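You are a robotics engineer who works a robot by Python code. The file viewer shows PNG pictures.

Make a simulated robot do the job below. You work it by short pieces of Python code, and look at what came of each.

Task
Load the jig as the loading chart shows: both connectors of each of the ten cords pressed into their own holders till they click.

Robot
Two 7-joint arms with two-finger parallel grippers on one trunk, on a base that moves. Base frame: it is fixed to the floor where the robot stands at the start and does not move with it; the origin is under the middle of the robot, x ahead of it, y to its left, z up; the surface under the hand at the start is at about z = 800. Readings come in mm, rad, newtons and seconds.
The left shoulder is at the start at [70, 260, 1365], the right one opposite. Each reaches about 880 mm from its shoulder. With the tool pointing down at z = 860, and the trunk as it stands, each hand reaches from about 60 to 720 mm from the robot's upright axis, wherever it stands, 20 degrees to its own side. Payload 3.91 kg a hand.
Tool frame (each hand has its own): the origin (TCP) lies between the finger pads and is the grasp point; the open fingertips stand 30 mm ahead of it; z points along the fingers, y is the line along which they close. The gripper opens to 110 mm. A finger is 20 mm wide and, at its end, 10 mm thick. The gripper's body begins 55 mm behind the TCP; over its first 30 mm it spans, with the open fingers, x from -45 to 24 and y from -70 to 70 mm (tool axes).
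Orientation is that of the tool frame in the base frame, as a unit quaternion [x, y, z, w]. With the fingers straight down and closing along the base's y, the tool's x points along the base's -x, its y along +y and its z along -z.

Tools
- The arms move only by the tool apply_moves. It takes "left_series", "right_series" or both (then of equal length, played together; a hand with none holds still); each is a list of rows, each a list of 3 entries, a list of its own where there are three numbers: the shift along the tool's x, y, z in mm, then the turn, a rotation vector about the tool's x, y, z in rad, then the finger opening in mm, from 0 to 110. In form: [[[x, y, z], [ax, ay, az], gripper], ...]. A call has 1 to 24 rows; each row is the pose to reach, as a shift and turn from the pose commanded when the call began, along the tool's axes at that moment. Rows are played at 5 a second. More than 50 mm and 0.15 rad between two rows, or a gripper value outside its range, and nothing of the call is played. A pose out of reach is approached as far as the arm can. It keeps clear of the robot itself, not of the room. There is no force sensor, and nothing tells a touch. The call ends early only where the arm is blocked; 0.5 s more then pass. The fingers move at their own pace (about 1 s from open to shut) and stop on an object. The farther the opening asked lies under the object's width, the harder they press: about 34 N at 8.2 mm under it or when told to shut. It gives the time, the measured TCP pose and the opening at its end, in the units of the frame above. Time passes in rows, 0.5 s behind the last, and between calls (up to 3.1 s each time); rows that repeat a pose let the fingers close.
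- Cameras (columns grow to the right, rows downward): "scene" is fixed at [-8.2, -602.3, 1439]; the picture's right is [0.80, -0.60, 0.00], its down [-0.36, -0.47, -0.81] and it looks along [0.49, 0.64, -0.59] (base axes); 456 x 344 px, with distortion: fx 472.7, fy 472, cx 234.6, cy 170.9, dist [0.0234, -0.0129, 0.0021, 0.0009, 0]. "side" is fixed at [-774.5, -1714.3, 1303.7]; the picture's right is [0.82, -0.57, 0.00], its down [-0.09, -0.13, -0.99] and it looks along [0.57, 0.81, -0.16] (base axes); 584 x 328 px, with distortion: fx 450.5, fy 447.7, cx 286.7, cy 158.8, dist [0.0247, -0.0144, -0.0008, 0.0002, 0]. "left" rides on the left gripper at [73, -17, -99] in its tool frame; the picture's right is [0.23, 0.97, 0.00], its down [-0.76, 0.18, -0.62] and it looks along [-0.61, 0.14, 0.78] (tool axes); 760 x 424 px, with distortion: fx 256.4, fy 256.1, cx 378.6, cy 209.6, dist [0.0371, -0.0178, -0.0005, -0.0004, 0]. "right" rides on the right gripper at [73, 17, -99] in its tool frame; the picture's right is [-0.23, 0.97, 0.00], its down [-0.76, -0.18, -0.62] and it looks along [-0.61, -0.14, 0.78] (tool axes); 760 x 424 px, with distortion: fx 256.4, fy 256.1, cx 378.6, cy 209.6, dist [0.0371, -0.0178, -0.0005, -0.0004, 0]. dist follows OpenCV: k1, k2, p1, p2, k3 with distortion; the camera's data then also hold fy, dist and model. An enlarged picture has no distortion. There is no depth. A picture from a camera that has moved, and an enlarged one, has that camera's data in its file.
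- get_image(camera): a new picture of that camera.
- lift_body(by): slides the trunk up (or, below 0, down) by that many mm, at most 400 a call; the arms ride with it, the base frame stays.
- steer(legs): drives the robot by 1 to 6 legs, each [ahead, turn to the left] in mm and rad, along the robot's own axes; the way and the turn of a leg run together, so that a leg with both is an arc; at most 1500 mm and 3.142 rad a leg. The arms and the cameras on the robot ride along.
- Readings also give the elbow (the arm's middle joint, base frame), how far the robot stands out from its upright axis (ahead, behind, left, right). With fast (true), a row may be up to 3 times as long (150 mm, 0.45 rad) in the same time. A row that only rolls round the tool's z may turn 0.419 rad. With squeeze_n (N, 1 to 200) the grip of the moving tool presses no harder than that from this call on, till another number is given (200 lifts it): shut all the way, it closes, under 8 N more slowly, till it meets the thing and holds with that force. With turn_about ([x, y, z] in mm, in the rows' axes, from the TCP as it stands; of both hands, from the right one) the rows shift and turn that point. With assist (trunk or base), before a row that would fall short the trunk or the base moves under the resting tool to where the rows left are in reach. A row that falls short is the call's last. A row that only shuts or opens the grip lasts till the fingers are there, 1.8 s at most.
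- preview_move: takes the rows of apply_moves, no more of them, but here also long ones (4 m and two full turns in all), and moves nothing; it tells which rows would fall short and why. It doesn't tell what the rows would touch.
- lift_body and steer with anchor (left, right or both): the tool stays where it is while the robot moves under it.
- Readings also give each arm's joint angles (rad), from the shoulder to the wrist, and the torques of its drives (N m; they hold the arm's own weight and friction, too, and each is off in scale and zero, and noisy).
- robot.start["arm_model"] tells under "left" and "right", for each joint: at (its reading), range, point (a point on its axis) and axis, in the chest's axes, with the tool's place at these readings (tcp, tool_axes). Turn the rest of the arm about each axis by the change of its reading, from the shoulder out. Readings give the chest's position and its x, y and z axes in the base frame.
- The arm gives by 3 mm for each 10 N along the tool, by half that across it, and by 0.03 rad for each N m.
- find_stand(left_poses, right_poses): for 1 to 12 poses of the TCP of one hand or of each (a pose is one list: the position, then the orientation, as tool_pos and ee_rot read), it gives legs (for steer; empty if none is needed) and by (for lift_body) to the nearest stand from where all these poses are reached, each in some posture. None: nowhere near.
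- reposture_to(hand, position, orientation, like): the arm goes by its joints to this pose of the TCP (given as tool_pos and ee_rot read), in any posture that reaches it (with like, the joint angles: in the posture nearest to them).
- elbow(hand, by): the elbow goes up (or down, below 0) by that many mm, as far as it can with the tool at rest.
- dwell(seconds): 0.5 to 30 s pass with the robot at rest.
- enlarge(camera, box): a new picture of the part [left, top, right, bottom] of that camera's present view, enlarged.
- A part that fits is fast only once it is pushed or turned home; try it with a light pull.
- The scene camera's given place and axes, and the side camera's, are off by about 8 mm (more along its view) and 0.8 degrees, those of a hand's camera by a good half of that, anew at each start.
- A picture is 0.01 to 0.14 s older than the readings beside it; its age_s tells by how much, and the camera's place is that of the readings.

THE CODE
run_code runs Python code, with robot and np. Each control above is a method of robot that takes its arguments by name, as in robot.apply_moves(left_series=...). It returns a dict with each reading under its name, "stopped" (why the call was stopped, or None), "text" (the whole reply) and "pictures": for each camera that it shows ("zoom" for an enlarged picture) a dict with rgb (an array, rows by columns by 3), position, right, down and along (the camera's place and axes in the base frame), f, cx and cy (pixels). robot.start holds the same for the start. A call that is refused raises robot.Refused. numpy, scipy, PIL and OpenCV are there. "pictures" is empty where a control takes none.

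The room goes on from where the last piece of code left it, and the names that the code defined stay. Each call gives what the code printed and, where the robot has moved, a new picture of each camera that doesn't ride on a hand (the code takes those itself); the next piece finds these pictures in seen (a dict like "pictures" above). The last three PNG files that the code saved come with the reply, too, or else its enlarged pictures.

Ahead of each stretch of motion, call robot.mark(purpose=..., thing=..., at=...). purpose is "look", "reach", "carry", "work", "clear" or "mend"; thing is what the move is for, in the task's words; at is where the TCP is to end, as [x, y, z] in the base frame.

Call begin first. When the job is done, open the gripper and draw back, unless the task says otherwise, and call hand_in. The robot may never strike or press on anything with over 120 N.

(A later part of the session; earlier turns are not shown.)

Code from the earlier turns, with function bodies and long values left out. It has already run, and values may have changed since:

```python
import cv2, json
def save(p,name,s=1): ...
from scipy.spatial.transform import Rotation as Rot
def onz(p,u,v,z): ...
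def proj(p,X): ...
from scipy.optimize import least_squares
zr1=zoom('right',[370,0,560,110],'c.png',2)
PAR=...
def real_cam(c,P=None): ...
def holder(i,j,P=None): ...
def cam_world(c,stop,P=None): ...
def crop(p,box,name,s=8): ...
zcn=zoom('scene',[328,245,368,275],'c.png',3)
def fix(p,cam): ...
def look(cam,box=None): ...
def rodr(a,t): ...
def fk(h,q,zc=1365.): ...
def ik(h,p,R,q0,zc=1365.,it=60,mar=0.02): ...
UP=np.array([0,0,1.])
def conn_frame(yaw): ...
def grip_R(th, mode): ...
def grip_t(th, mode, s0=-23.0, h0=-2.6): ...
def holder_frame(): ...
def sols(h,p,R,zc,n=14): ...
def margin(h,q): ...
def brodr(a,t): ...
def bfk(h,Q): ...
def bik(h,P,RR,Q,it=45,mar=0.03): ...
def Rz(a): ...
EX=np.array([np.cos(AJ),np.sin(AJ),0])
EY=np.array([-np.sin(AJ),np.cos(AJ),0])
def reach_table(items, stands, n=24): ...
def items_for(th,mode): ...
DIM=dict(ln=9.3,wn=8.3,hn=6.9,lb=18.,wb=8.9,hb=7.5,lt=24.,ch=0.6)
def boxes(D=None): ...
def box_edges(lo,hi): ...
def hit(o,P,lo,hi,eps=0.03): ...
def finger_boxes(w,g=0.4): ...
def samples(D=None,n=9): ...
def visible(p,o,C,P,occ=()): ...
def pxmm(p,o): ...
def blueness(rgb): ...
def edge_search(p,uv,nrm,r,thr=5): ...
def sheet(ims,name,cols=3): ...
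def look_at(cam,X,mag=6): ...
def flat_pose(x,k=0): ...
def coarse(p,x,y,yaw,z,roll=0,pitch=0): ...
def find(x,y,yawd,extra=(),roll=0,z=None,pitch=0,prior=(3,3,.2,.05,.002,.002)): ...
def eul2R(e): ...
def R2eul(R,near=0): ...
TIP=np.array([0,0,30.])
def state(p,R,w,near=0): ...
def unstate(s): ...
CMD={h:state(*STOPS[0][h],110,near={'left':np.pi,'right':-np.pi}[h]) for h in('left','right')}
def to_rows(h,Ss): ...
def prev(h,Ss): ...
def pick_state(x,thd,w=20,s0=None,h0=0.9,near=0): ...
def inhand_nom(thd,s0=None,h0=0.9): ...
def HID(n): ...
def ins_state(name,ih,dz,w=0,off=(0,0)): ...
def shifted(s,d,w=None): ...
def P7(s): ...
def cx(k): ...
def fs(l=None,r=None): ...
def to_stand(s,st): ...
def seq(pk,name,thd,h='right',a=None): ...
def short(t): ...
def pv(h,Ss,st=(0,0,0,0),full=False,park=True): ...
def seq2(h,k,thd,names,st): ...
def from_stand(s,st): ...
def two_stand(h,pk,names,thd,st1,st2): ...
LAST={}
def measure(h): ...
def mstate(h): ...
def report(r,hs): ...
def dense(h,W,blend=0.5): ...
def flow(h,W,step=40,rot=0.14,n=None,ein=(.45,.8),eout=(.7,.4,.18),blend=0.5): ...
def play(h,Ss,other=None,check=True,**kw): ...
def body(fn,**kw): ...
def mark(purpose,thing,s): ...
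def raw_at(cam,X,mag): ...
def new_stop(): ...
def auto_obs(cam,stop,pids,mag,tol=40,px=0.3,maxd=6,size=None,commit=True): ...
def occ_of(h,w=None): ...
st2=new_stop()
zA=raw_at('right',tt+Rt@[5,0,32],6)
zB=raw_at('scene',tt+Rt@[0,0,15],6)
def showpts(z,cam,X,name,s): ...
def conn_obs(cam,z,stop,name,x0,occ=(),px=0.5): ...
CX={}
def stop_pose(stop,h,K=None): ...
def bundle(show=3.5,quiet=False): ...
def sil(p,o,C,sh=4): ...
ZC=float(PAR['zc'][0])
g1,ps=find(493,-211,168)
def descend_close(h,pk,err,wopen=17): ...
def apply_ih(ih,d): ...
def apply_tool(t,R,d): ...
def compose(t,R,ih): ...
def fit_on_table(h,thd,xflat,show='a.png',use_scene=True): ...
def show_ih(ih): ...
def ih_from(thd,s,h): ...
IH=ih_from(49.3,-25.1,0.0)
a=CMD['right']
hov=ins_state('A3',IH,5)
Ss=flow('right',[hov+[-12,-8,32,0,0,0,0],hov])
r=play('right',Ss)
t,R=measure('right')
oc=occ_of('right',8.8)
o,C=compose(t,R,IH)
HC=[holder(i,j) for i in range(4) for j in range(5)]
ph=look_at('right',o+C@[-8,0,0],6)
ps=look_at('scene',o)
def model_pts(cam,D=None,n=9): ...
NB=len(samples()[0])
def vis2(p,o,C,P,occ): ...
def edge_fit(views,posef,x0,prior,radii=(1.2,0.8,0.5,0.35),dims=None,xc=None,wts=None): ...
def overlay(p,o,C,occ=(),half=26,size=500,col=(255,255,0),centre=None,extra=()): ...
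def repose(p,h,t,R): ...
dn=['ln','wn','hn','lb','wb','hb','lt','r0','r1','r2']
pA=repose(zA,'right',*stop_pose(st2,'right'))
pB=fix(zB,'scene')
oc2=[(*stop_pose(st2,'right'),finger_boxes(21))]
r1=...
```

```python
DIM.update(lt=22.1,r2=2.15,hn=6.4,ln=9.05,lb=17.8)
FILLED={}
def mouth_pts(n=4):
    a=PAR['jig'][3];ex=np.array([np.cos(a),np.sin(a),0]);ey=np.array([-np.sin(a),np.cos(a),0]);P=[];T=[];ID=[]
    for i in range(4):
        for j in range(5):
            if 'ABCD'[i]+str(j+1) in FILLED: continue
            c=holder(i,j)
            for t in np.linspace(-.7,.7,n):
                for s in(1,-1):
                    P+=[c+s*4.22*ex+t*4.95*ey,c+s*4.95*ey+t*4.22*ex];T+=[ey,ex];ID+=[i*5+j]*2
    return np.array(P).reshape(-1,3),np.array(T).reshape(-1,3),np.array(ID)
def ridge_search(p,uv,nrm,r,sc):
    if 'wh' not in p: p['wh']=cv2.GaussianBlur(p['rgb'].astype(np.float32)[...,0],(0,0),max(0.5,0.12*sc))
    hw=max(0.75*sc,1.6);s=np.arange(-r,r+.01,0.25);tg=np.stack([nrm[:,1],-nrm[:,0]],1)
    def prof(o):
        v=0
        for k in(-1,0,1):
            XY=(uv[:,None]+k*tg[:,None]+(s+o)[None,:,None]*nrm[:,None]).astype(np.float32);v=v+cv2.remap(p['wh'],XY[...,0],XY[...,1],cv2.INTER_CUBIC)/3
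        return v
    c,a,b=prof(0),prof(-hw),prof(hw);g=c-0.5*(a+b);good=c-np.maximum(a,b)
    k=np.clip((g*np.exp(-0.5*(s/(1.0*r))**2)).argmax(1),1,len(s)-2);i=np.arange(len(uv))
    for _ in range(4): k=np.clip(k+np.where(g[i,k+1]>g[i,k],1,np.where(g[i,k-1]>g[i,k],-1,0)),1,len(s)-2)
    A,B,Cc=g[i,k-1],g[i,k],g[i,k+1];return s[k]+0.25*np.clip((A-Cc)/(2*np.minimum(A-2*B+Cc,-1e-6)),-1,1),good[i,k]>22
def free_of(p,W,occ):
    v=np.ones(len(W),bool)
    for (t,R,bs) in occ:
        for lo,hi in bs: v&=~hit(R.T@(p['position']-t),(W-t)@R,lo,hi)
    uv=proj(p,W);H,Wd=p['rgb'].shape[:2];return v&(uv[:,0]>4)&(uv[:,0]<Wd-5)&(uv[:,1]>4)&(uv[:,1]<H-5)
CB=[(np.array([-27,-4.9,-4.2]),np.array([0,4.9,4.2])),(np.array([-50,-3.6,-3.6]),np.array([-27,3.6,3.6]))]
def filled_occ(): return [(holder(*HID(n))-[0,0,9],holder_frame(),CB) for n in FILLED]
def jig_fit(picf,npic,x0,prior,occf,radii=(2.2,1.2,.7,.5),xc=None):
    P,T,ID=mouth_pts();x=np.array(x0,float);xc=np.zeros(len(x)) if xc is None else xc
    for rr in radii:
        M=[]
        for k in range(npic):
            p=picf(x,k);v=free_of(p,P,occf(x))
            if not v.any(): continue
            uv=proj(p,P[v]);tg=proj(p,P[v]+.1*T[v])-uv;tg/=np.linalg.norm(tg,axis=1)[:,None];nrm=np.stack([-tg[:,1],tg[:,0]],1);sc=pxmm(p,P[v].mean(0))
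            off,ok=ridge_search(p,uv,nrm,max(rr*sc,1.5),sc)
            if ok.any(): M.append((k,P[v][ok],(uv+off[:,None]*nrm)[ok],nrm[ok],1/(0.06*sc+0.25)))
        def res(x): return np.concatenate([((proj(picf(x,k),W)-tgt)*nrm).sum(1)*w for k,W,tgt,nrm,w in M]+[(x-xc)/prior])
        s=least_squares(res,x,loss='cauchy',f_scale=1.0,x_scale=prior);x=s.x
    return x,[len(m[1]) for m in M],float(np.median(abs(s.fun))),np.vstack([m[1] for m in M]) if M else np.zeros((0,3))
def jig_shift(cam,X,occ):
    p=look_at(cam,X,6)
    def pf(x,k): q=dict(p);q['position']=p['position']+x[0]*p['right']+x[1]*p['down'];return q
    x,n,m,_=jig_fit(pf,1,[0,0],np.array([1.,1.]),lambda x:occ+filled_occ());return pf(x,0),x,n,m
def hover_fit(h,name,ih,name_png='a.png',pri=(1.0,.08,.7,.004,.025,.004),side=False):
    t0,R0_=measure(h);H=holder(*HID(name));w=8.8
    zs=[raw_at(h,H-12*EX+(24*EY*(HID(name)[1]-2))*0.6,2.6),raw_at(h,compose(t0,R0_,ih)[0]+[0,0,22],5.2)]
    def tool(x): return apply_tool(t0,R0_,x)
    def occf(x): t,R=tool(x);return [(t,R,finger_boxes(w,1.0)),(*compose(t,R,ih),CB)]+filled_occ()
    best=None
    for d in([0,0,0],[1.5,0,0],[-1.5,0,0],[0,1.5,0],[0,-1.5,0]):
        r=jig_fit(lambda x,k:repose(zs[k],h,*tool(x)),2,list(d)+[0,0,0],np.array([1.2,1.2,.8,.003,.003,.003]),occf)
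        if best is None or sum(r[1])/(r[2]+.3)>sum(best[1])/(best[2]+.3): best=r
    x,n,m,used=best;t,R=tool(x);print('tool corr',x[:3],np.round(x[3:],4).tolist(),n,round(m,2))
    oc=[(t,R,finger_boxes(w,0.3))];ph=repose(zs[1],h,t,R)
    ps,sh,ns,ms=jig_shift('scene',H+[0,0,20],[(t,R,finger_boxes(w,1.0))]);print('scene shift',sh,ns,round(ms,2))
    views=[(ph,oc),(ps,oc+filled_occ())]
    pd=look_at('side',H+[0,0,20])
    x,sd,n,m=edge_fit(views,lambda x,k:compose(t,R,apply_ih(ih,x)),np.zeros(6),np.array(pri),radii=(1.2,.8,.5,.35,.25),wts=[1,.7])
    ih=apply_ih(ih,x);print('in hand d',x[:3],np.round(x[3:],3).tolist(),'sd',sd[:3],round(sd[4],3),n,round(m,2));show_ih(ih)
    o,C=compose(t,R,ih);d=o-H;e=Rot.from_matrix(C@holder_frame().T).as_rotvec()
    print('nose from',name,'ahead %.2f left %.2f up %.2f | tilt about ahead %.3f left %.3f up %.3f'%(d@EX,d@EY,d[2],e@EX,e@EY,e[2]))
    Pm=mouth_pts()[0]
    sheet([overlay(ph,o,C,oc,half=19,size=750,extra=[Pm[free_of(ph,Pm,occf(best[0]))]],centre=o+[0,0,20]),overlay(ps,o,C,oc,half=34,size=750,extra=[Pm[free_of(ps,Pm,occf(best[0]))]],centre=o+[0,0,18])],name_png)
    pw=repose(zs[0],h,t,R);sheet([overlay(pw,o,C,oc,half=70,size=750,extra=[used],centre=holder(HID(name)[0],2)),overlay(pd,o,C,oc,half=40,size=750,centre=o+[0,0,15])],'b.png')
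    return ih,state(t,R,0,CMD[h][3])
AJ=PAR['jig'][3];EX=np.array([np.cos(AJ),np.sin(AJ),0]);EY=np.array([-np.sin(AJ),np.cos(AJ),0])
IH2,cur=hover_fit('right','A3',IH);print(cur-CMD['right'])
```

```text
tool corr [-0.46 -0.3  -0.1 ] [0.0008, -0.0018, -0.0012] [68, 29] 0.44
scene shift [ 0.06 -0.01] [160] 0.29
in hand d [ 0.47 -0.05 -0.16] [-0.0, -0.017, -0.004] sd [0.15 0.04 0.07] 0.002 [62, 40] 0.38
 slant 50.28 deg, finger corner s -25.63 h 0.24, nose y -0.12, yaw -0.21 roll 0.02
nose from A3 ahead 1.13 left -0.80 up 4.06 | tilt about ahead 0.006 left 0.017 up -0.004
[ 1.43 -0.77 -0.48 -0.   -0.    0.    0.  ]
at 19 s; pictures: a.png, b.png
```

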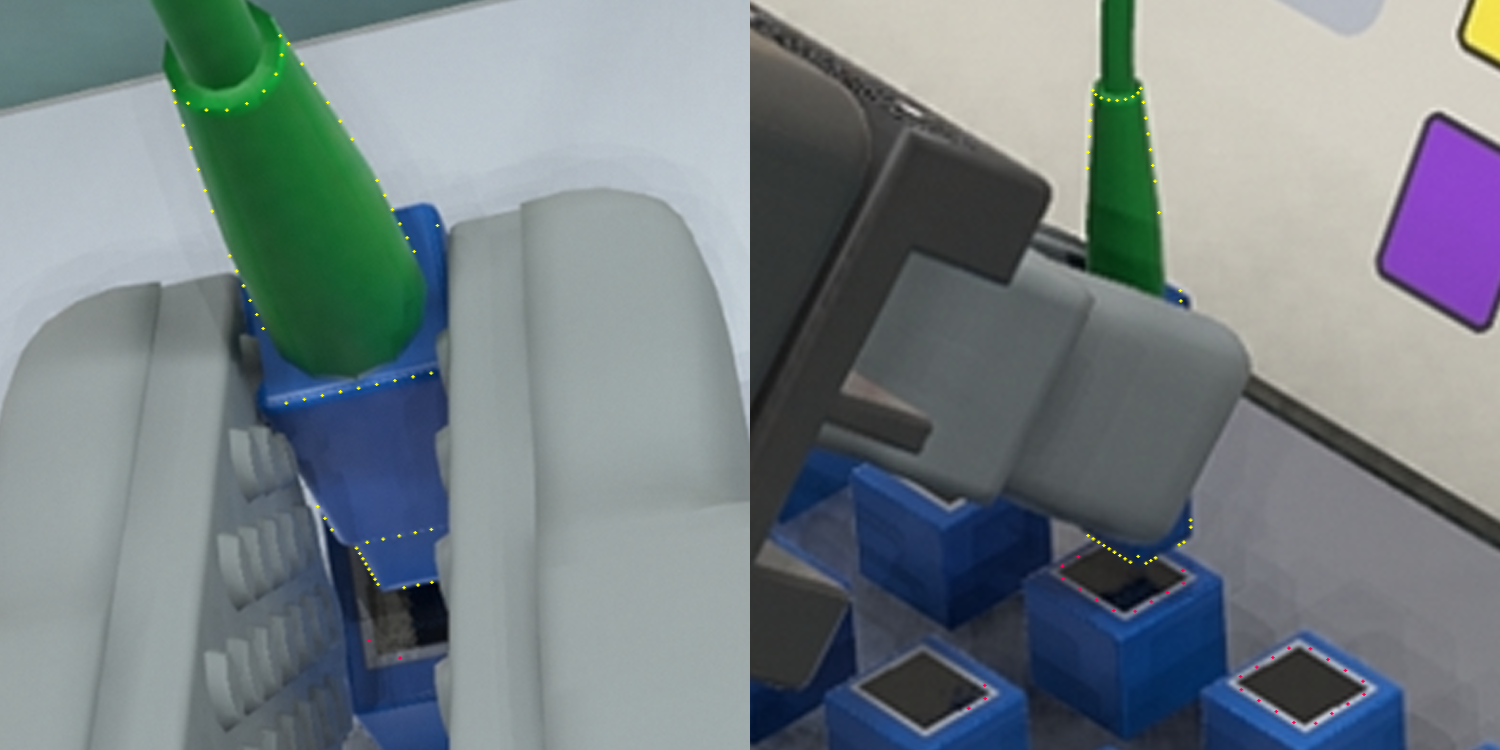

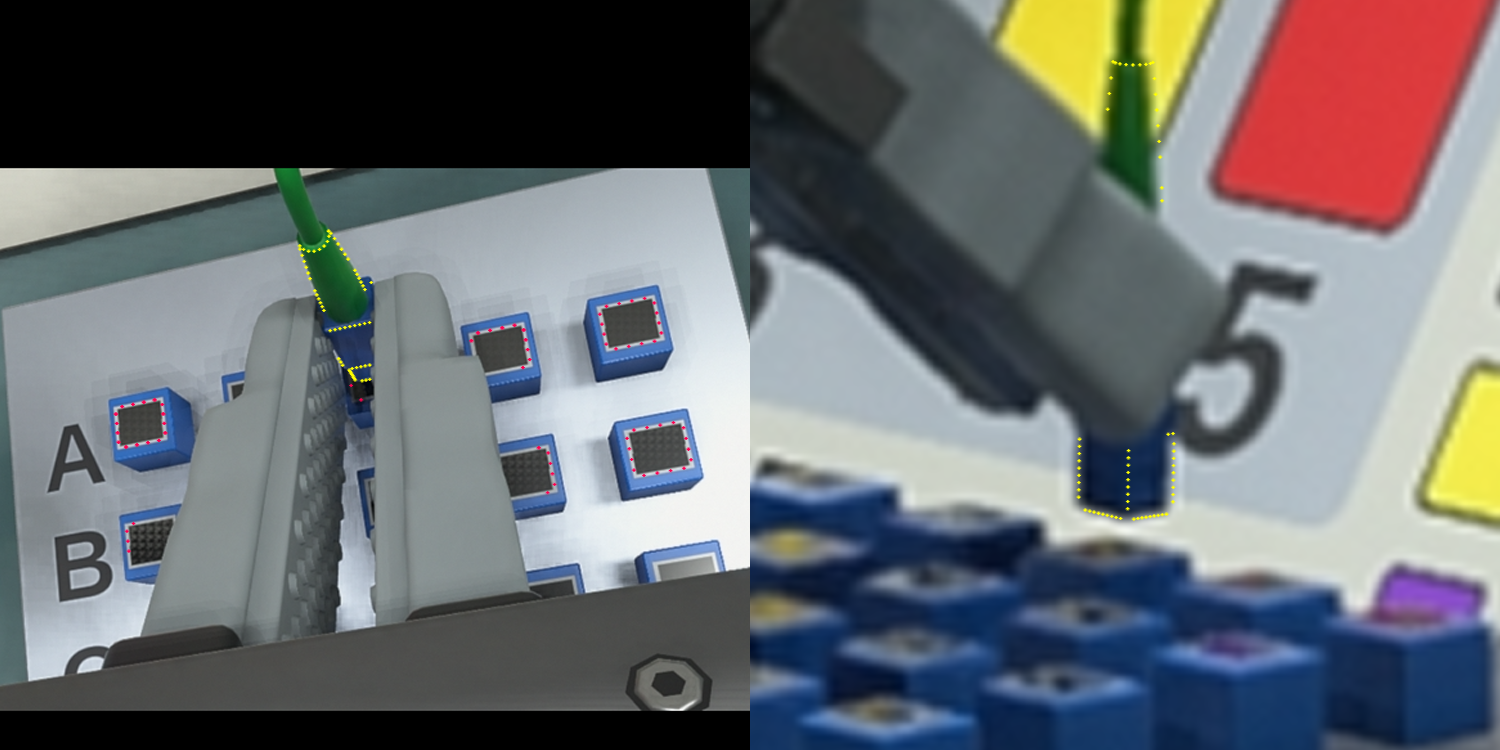

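```python
IH=IH2;ERR=cur-CMD['right'];ERR[6]=0
def ins_cmd(name,dz,w=0,off=(0,0)): return ins_state(name,IH,dz,w,off)-ERR
mark('work','green connector into A3',ins_cmd('A3',-9))
tq0=np.array(LAST['right_joint torques'])
r=play('right',[ins_cmd('A3',z) for z in(3,1.2,-1.2,-4)],check=False)
def force(h,tq0):
    q=np.array(LAST[h+'_joint angles']);t,R,pts,axs=fk(h,q);B=Rz(LAST['robot x, y, heading'][2]);J=np.cross(axs,t+R@TIP-pts)/1000
    d=np.array(LAST[h+'_joint torques'])-tq0;wt=np.array([1/.6,1/.6,1/.4,1/.4,1/.15,1/.15,1/.15]);return B@np.linalg.lstsq(J*wt[:,None],d*wt,rcond=None)[0]
print('force of the hand',force('right',tq0))
IH3,cur=hover_fit('right','A3',IH);print(cur-CMD['right'])
```

```text
t=20.4 right tip [414.2   67.28 875.39] err [2.62 0.19 2.46] [-0.01, 0.0029, 0.0001] w 7.8 q [ 1.23 -0.09 -2.17  1.37 -1.04 -1.1   0.1 ] chest 1368.2
force of the hand [ 1.85  2.41 -5.33]
tool corr [-1.41 -0.78 -1.17] [0.0005, -0.0018, 0.0012] [79, 29] 0.44
scene shift [ 0.07 -0.01] [132] 0.29
in hand d [ 0.03 -0.   -0.08] [-0.001, 0.003, 0.004] sd [0.18 0.04 0.08] 0.002 [62, 40] 0.49
 slant 50.13 deg, finger corner s -25.65 h 0.31, nose y -0.05, yaw 0.00 roll 0.08
nose from A3 ahead 0.03 left 0.10 up -2.25 | tilt about ahead -0.005 left -0.008 up -0.004
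[ 1.21 -0.58  1.28 -0.01  0.    0.    0.  ]
at 20 s; pictures: scene, side, a.png, b.png
```

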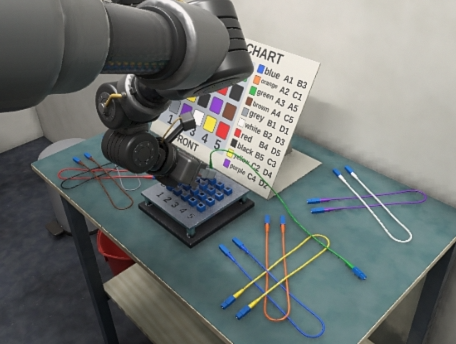

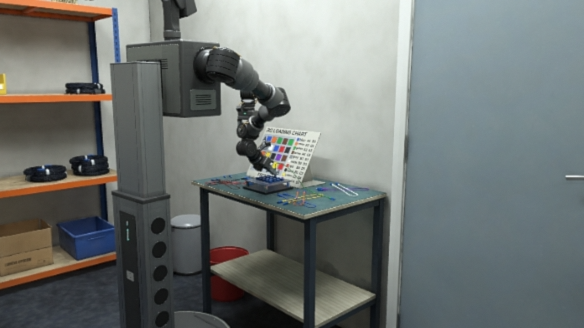

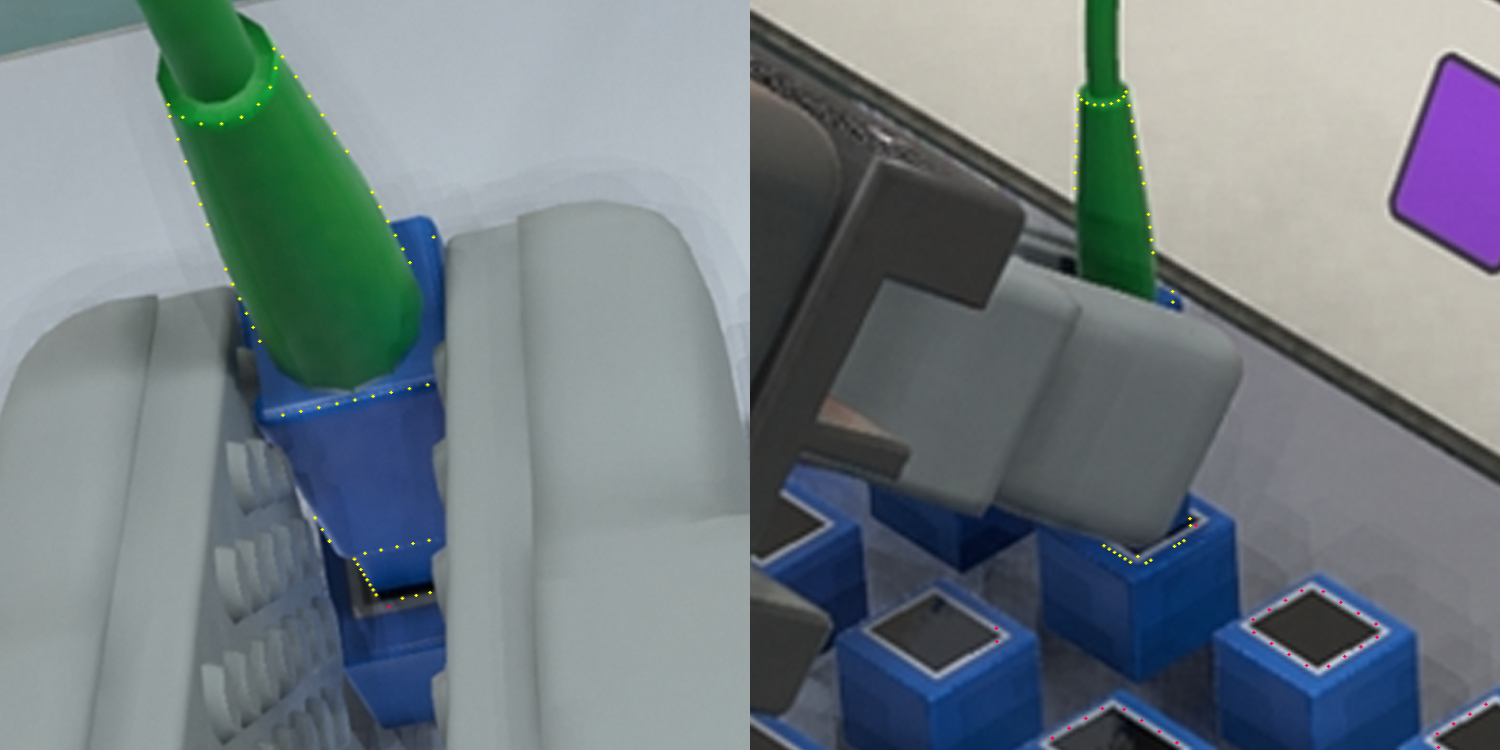

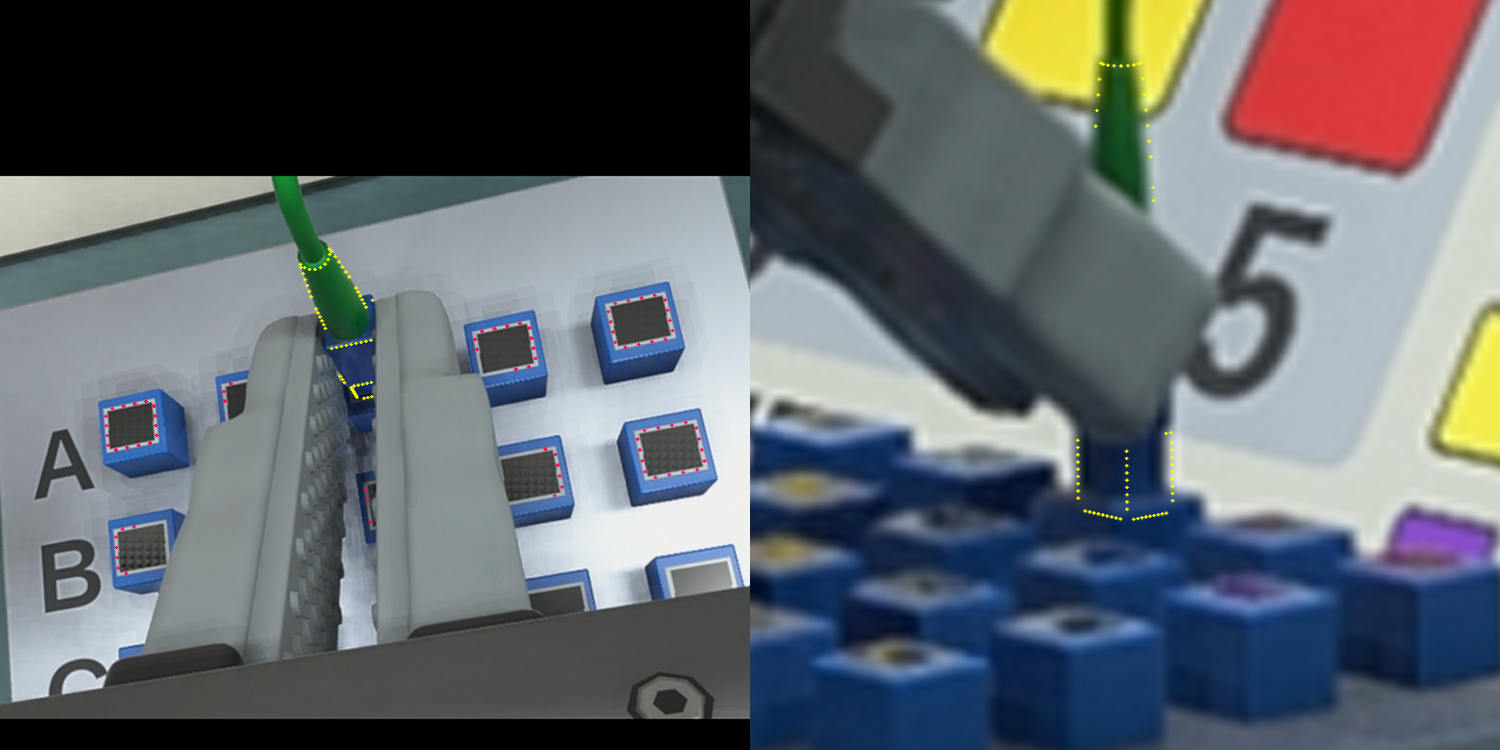

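```python
r=play('right',[ins_cmd('A3',z) for z in(-6,-8,-9)],check=False)
print('force of the hand',force('right',tq0))
IH3,cur=hover_fit('right','A3',IH);print(cur-CMD['right'])
```

```text
t=21.2 right tip [414.52  67.1  870.58] err [2.94 0.02 2.65] [-0.0092, 0.0099, 0.0013] w 7.8 q [ 1.23 -0.1  -2.18  1.36 -1.03 -1.1   0.1 ] chest 1368.8
force of the hand [  2.87   3.09 -11.06]
tool corr [-1.82 -0.64  1.33] [-0.0001, -0.0011, -0.0004] [85, 31] 0.43
scene shift [ 0.07 -0.01] [118] 0.28
in hand d [-0.39  0.03  0.04] [0.002, -0.019, 0.01] sd [0.16 0.04 0.08] 0.002 [61, 35] 0.63
 slant 51.37 deg, finger corner s -25.31 h 0.30, nose y 0.12, yaw 0.38 roll -0.09
nose from A3 ahead -0.50 left -0.08 up -4.12 | tilt about ahead -0.011 left 0.008 up -0.007
[ 1.13 -0.62  3.98 -0.01  0.01  0.    0.  ]
at 21 s; pictures: scene, side, a.png, b.png
```

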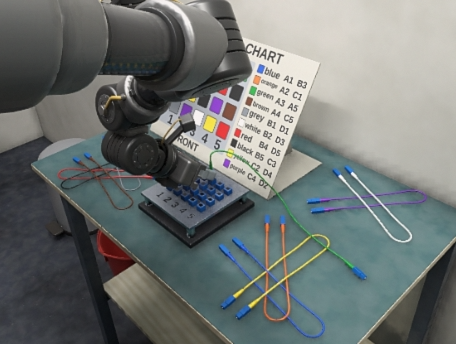

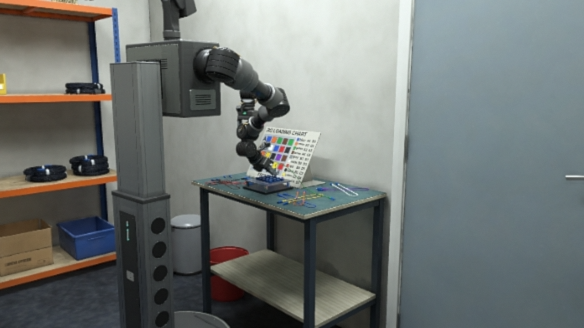

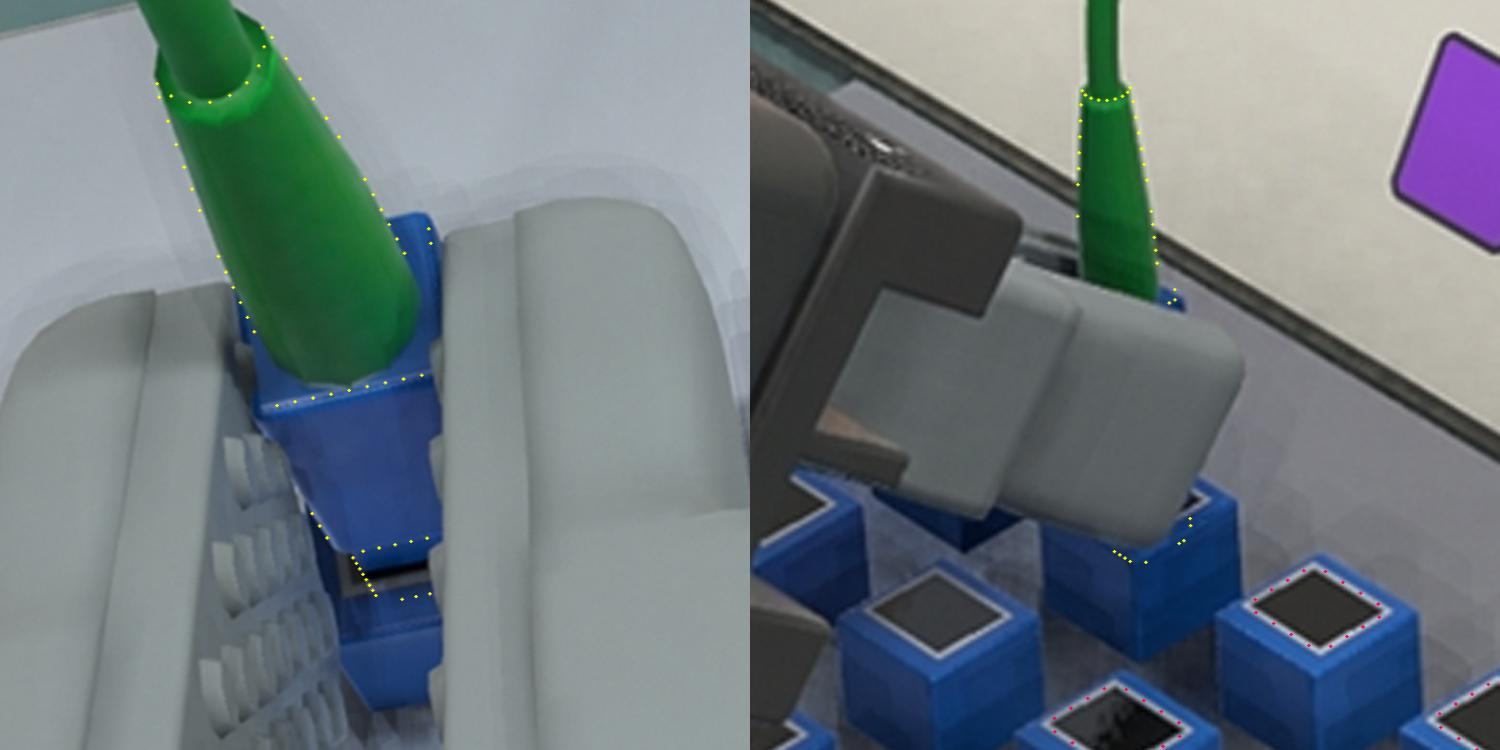

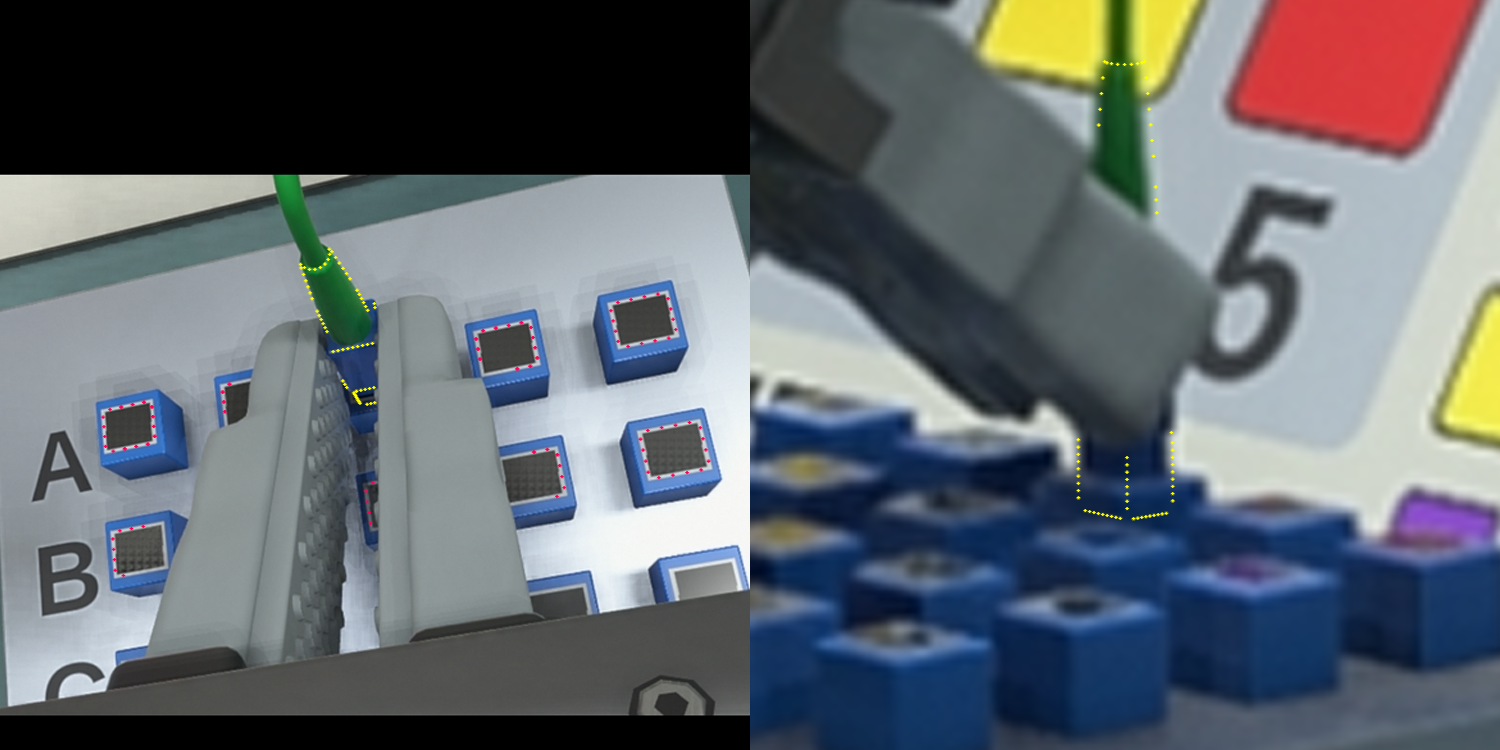

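```python
def depth_fit(h,name,ih,png='a.png'):
    t0,R0_=measure(h);H=holder(*HID(name));w=8.8
    zs=[raw_at(h,H-12*EX+(24*EY*(HID(name)[1]-2))*0.6,2.6),raw_at(h,compose(t0,R0_,ih)[0]+[0,0,22],5.2)]
    def tool(x): return apply_tool(t0,R0_,x)
    def occf(x): t,R=tool(x);return [(t,R,finger_boxes(w,1.0)),(*compose(t,R,ih),CB)]+filled_occ()
    best=None
    for d in([0,0,0],[1.5,0,0],[-1.5,0,0],[0,1.5,0],[0,-1.5,0]):
        r=jig_fit(lambda x,k:repose(zs[k],h,*tool(x)),2,list(d)+[0,0,0],np.array([1.2,1.2,.8,.003,.003,.003]),occf)
        if best is None or sum(r[1])/(r[2]+.3)>sum(best[1])/(best[2]+.3): best=r
    t,R=tool(best[0]);o,C=compose(t,R,ih);d=o-H;e=Rot.from_matrix(C@holder_frame().T).as_rotvec()
    print('nose from',name,'ahead %.2f left %.2f up %.2f | tilt %.3f %.3f %.3f'%(d@EX,d@EY,d[2],e@EX,e@EY,e[2]),best[1],round(best[2],2),'lag',(state(t,R,0,CMD[h][3])-CMD[h]-ERR)[:3])
    oc=[(t,R,finger_boxes(w,0.3))]
    sheet([overlay(repose(zs[1],h,t,R),o,C,oc,half=19,size=500,centre=o+[0,0,20]),overlay(look_at('scene',H+[0,0,15]),o,C,oc,half=32,size=500,centre=H+[0,0,14]),overlay(look_at('side',H+[0,0,15]),o,C,oc,half=32,size=500,centre=H+[0,0,14])],png)
    return d,state(t,R,0,CMD[h][3])
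r=play('right',[ins_cmd('A3',z) for z in(-11.5,-14,-15)],check=False)
print('force of the hand',force('right',tq0))
d,cur=depth_fit('right','A3',IH)
```

```text
t=22.1 right tip [413.92  67.12 866.43] err [2.34 0.04 4.5 ] [-0.0085, 0.015, -0.0002] w 7.8 q [ 1.22 -0.1  -2.2   1.34 -1.   -1.1   0.08] chest 1367.8
force of the hand [  1.63   3.29 -14.52]
nose from A3 ahead 0.03 left 0.14 up -9.93 | tilt -0.000 -0.016 -0.004 [92, 32] 0.37 lag [-0.29  0.12  5.02]
at 22 s; pictures: scene, side, a.png
```

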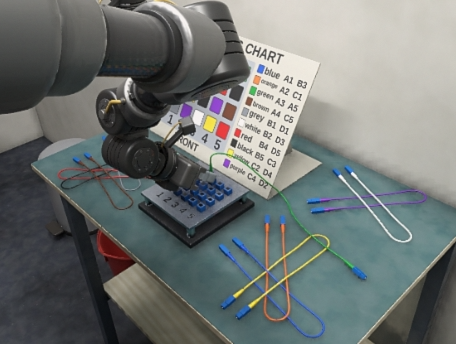

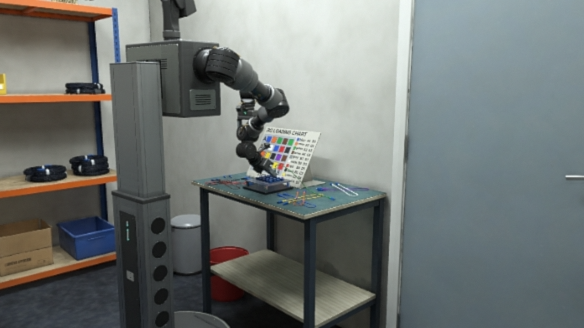

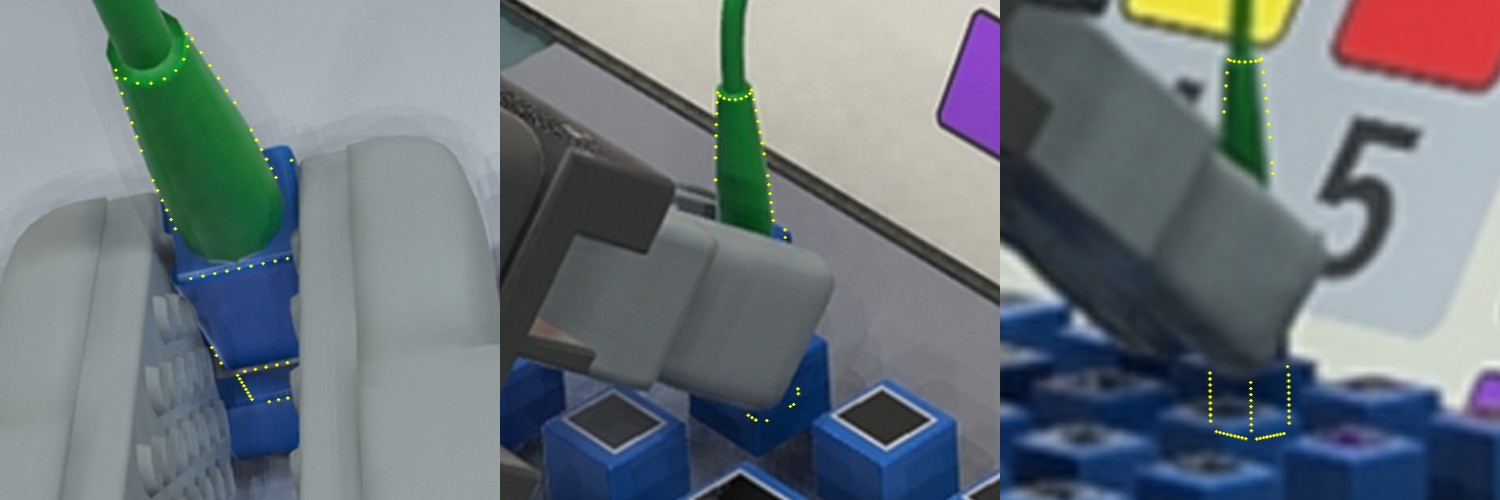

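```python
r=play('right',[ins_cmd('A3',z) for z in(-17,-18)],check=False)
print('force of the hand',force('right',tq0))
d,cur=depth_fit('right','A3',IH,'a.png')
r=play('right',[ins_cmd('A3',z) for z in(-13,-9.5,-7.7)],check=False)
print('force of the hand',force('right',tq0))
d,cur=depth_fit('right','A3',IH,'b.png')
```

```text
t=22.6 right tip [413.81  67.87 866.46] err [2.24 0.79 7.52] [-0.0091, 0.0223, 0.001] w 7.8 q [ 1.22 -0.1  -2.2   1.33 -0.99 -1.11  0.08] chest 1368.2
force of the hand [  2.15   4.73 -21.44]
nose from A3 ahead 0.15 left 0.13 up -10.31 | tilt 0.000 -0.023 -0.005 [93, 33] 0.41 lag [-0.29  0.1   7.62]
t=23.4 right tip [414.03  67.14 865.32] err [ 2.45  0.06 -3.91] [-0.0069, -0.0096, -0.0011] w 7.8 q [ 1.23 -0.09 -2.18  1.35 -1.   -1.09  0.08] chest 1368.5
force of the hand [0.53 0.62 6.6 ]
nose from A3 ahead -0.13 left 0.10 up -10.40 | tilt -0.001 0.006 -0.003 [89, 33] 0.43 lag [-0.04  0.12 -2.68]
at 23 s; pictures: scene, side, a.png, b.png
```

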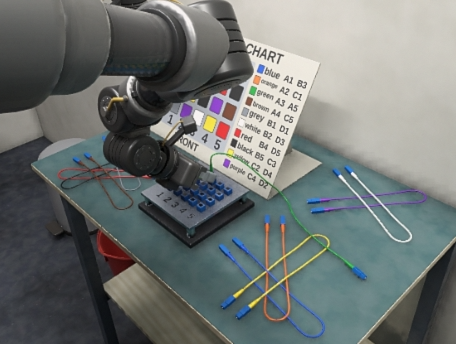

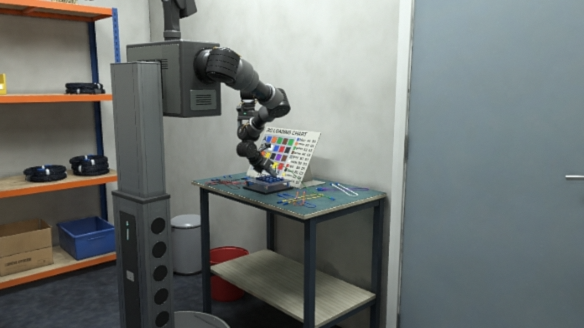

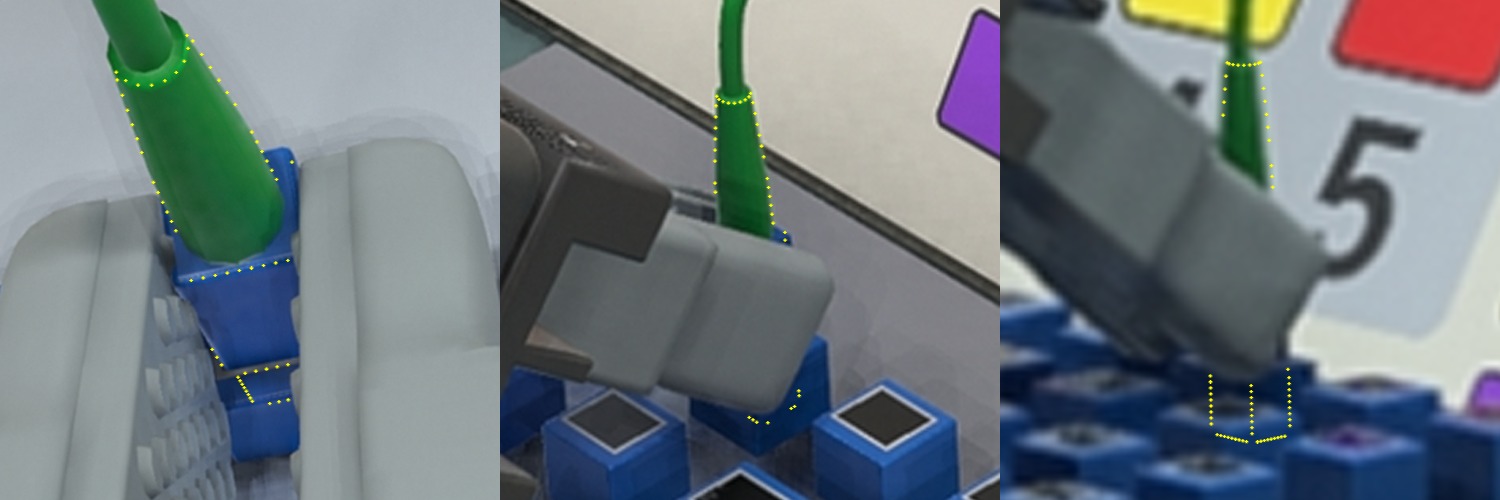

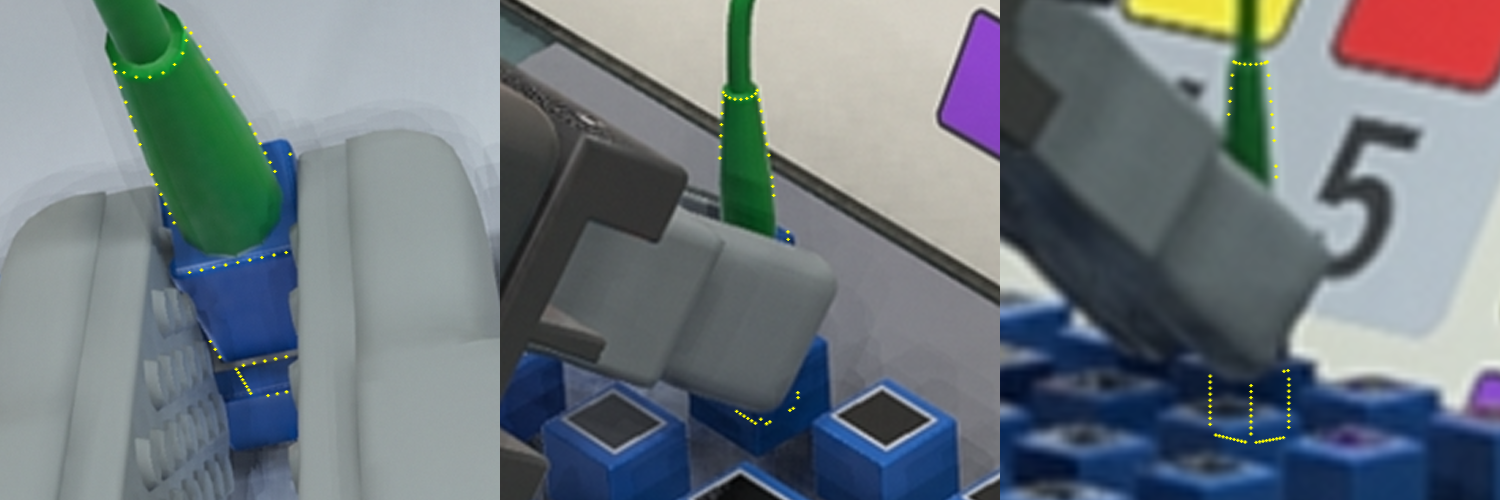

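```python
FILLED['A3']='green'
sc=look('scene');print(onz(sc,364,276,ZC),onz(sc,353,268,ZC))
a=onz(sc,364,276,ZC);b=onz(sc,353,268,ZC);yw=np.degrees(np.arctan2(*(a-b)[1::-1]))
ims=[]
for roll in(0,np.pi/2):
    g2,ps=find(a[0],a[1],yw,roll=roll,z=ZC+(0.65 if roll else 0),prior=(3,3,.2,.3,.03,.1));ims.append(overlay(ps,*flat_pose(g2),half=32,size=700))
    if not roll: g2f=g2
sheet(ims,'a.png')
```

```text
[ 501.64 -272.15  803.4 ] [ 500.75 -247.94  803.4 ]
conn [ 499.74 -276.2 ] yaw -93.2 z 803.3 pitch -0.1 roll -28.7 [160] 0.77
conn [ 497.97 -277.2 ] yaw -93.6 z 804.1 pitch 1.4 roll 66.2 [156] 0.74
at 23 s; pictures: a.png
```

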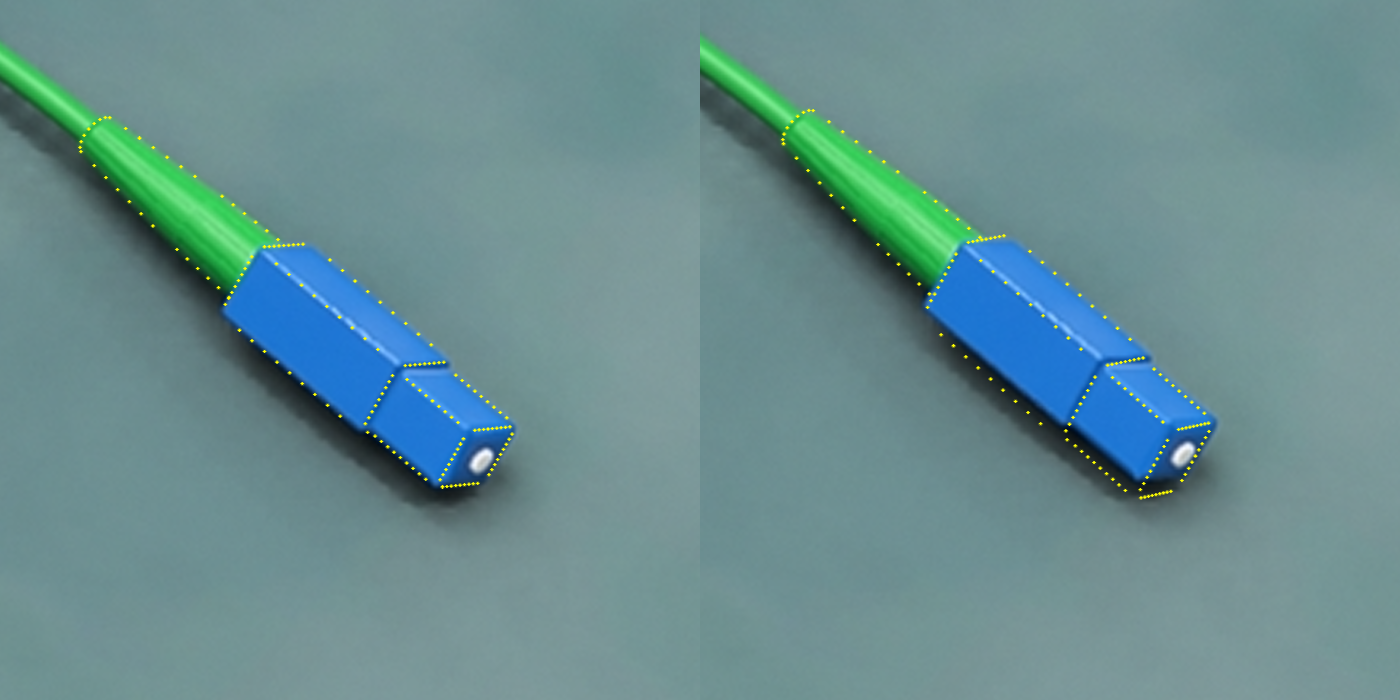

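```python
def flatx(x,lean=0.): return [x[0],x[1],x[2],ZC,0,lean]
def cur_stand():
    c=LAST['chest position'];return np.array([c[0],c[1],LAST['robot x, y, heading'][2]])
def moved(s,f=0,turn=0,dz=0):
    # where a world pose would lie for the arm after the base has gone f ahead, turned, and the trunk has risen dz
    b=cur_stand();c=np.array([b[0],b[1],0]);c2=c+f*np.array([np.cos(b[2]),np.sin(b[2]),0]);s=np.array(s,float)
    s[:3]=c+Rz(-turn)@(s[:3]-c2)-[0,0,dz];s[3]-=turn;return s
out=shifted(CMD['right'],-40*EX+50*UP,14)
for f in(0,80,160):
  for dz in(0,-80):
    res=[]
    for thd in(50,57,64):
        pk=moved(pick_state(flatx(g2f),thd,near=1),f,0,dz);up=shifted(pk,[0,0,70]);m=(out+up)/2;m[2]=970
        res.append((thd,pv('right',[out,m,up,pk],park=False)))
    print(f,dz,res)
```

```text
0 0 [(50, 'R3,4:j3'), (57, 'R4:j3'), (64, 'R4:j3')]
0 -80 [(50, 'R4:j3, 5'), (57, 'ok'), (64, 'ok')]
80 0 [(50, 'ok'), (57, 'ok'), (64, 'ok')]
80 -80 [(50, 'ok'), (57, 'ok'), (64, 'ok')]
160 0 [(50, 'ok'), (57, 'ok'), (64, 'ok')]
160 -80 [(50, 'ok'), (57, 'ok'), (64, 'ok')]
at 23 s; pictures: scene, side
```

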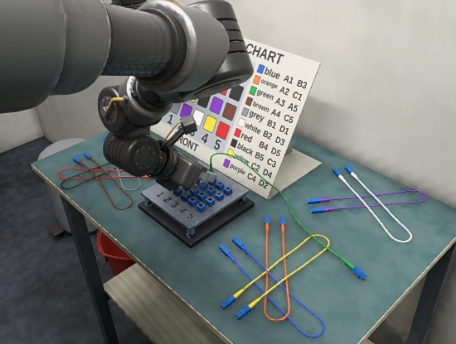

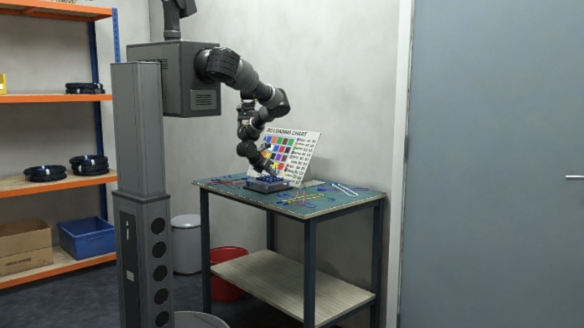

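```python
def cyc(pk,thd,name,prev_out,h='right'):
    up=shifted(pk,[0,0,60]);m=(prev_out+up)/2;m[2]=950;ins=ins_state(name,inhand_nom(thd),-18);m2=(up+ins)/2;m2[2]=940
    return [m,up,pk,m2,shifted(ins,[0,0,45]),ins],shifted(ins,-35*EX+55*UP)
for f,dz in((40,0),(60,0),(80,0),(30,-40),(50,-40),(20,-80),(40,-80),(0,-120)):
    res=[]
    for thd in(50,55):
        S1,o1=cyc(pick_state(flatx(g2f),thd,near=1),thd,'A5',out);S2,o2=cyc(pick_state(CX['bl1'],50),50,'A1',o1);S3,o3=cyc(pick_state(CX['or1'],50),50,'C1',o2)
        res.append((thd,pv('right',[out]+[moved(s,f,0,dz) for s in S1+S2+S3],park=False)))
    print(f,dz,res)
```

```text
40 0 [(50, 'R4:j3'), (55, 'ok')]
60 0 [(50, 'R18,19:j2, 5'), (55, 'R8,9,10,11,12,18,19:j6')]
80 0 [(50, 'R18,19:j2, 5'), (55, 'R8,9,10,11,12,18,19:j6')]
30 -40 [(50, 'R4,18:j3'), (55, 'R18:j2, 5')]
50 -40 [(50, 'R18,19:j2, 5'), (55, 'R6,18,19:j3, 5')]
20 -80 [(50, 'R18:j2, 5'), (55, 'R18:j2, 5')]
40 -80 [(50, 'R18,19:j2, 5'), (55, 'R18,19:j2, 5')]
0 -120 [(50, 'ok'), (55, 'ok')]
at 23 s; pictures: scene, side
```

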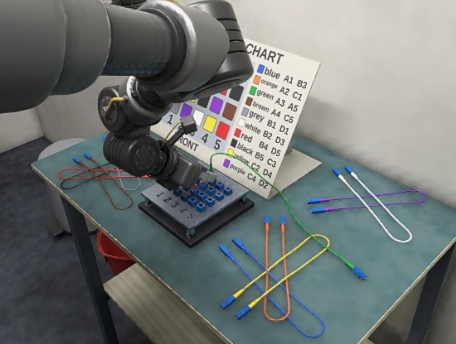

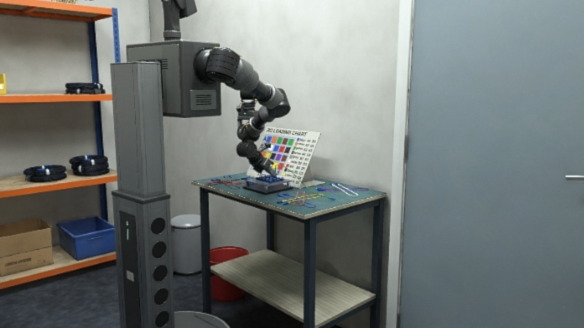

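```python
pk=pick_state(flatx(g2f),50,w=22,near=1);pre=shifted(pk,[0,0,26])
a=shifted(CMD['right'],0,14);out=shifted(a,-38*EX+42*UP)
mark('clear','green connector in A3',out)
play('right',[a],check=False)
mark('reach','green cord, second connector',pre)
top=shifted(pre,[0,0,120]);m=(out+top)/2;m[:3]=[400,-90,965]
Ss=flow('right',[out,m,top],ein=(.25,.5,.8));print(len(Ss))
r=play('right',Ss)
r=body(robot.lift_body,by=-120);report(r,['right'])
save(look('scene',[130,110,456,343]),'b.png',3)
g2,ps=find(g2f[0],g2f[1],-93,roll=-.5,z=ZC+1.5,prior=(3,3,.2,.3,.03,.2));o,C=flat_pose(g2);oc=occ_of('right');ph=look_at('right',o+C@[-20,0,0],4.5)
sheet([overlay(ph,o,C,oc,half=25,size=700),overlay(ps,o,C,oc,half=40,size=700)],'a.png')
```

```text
t=24.5 right tip [414.27  66.6  870.23] err [ 2.69 -0.48  0.99] [-0.0066, 0.0018, -0.0001] w 13.9 q [ 1.23 -0.09 -2.18  1.36 -1.01 -1.1   0.09] chest 1368.6
19
t=28.7 right tip [ 500.33 -259.66  949.93] err [-0.36 -0.44 -3.02] [-0.0069, 0.0024, 0.0036] w 22.5 q [ 1.46  0.01 -2.58  0.71 -1.42  0.33 -2.12] chest 1364.6
base [-161.9, -41.2, 0.25] chest [-161.9, -40.9, 1244.5] None
t=30.7 right tip [ 500.03 -260.51  831.31] err [-0.35 -0.44 -3.02] [-0.0069, 0.0024, 0.0036] w 22.5 q [ 1.45  0.01 -2.56  0.7  -1.44  0.31 -2.13] chest 1244.5
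conn [ 498.32 -277.35] yaw -92.8 z 804.8 pitch 0.8 roll -29.0 [147] 0.52
at 31 s; pictures: scene, side, b.png, a.png
```

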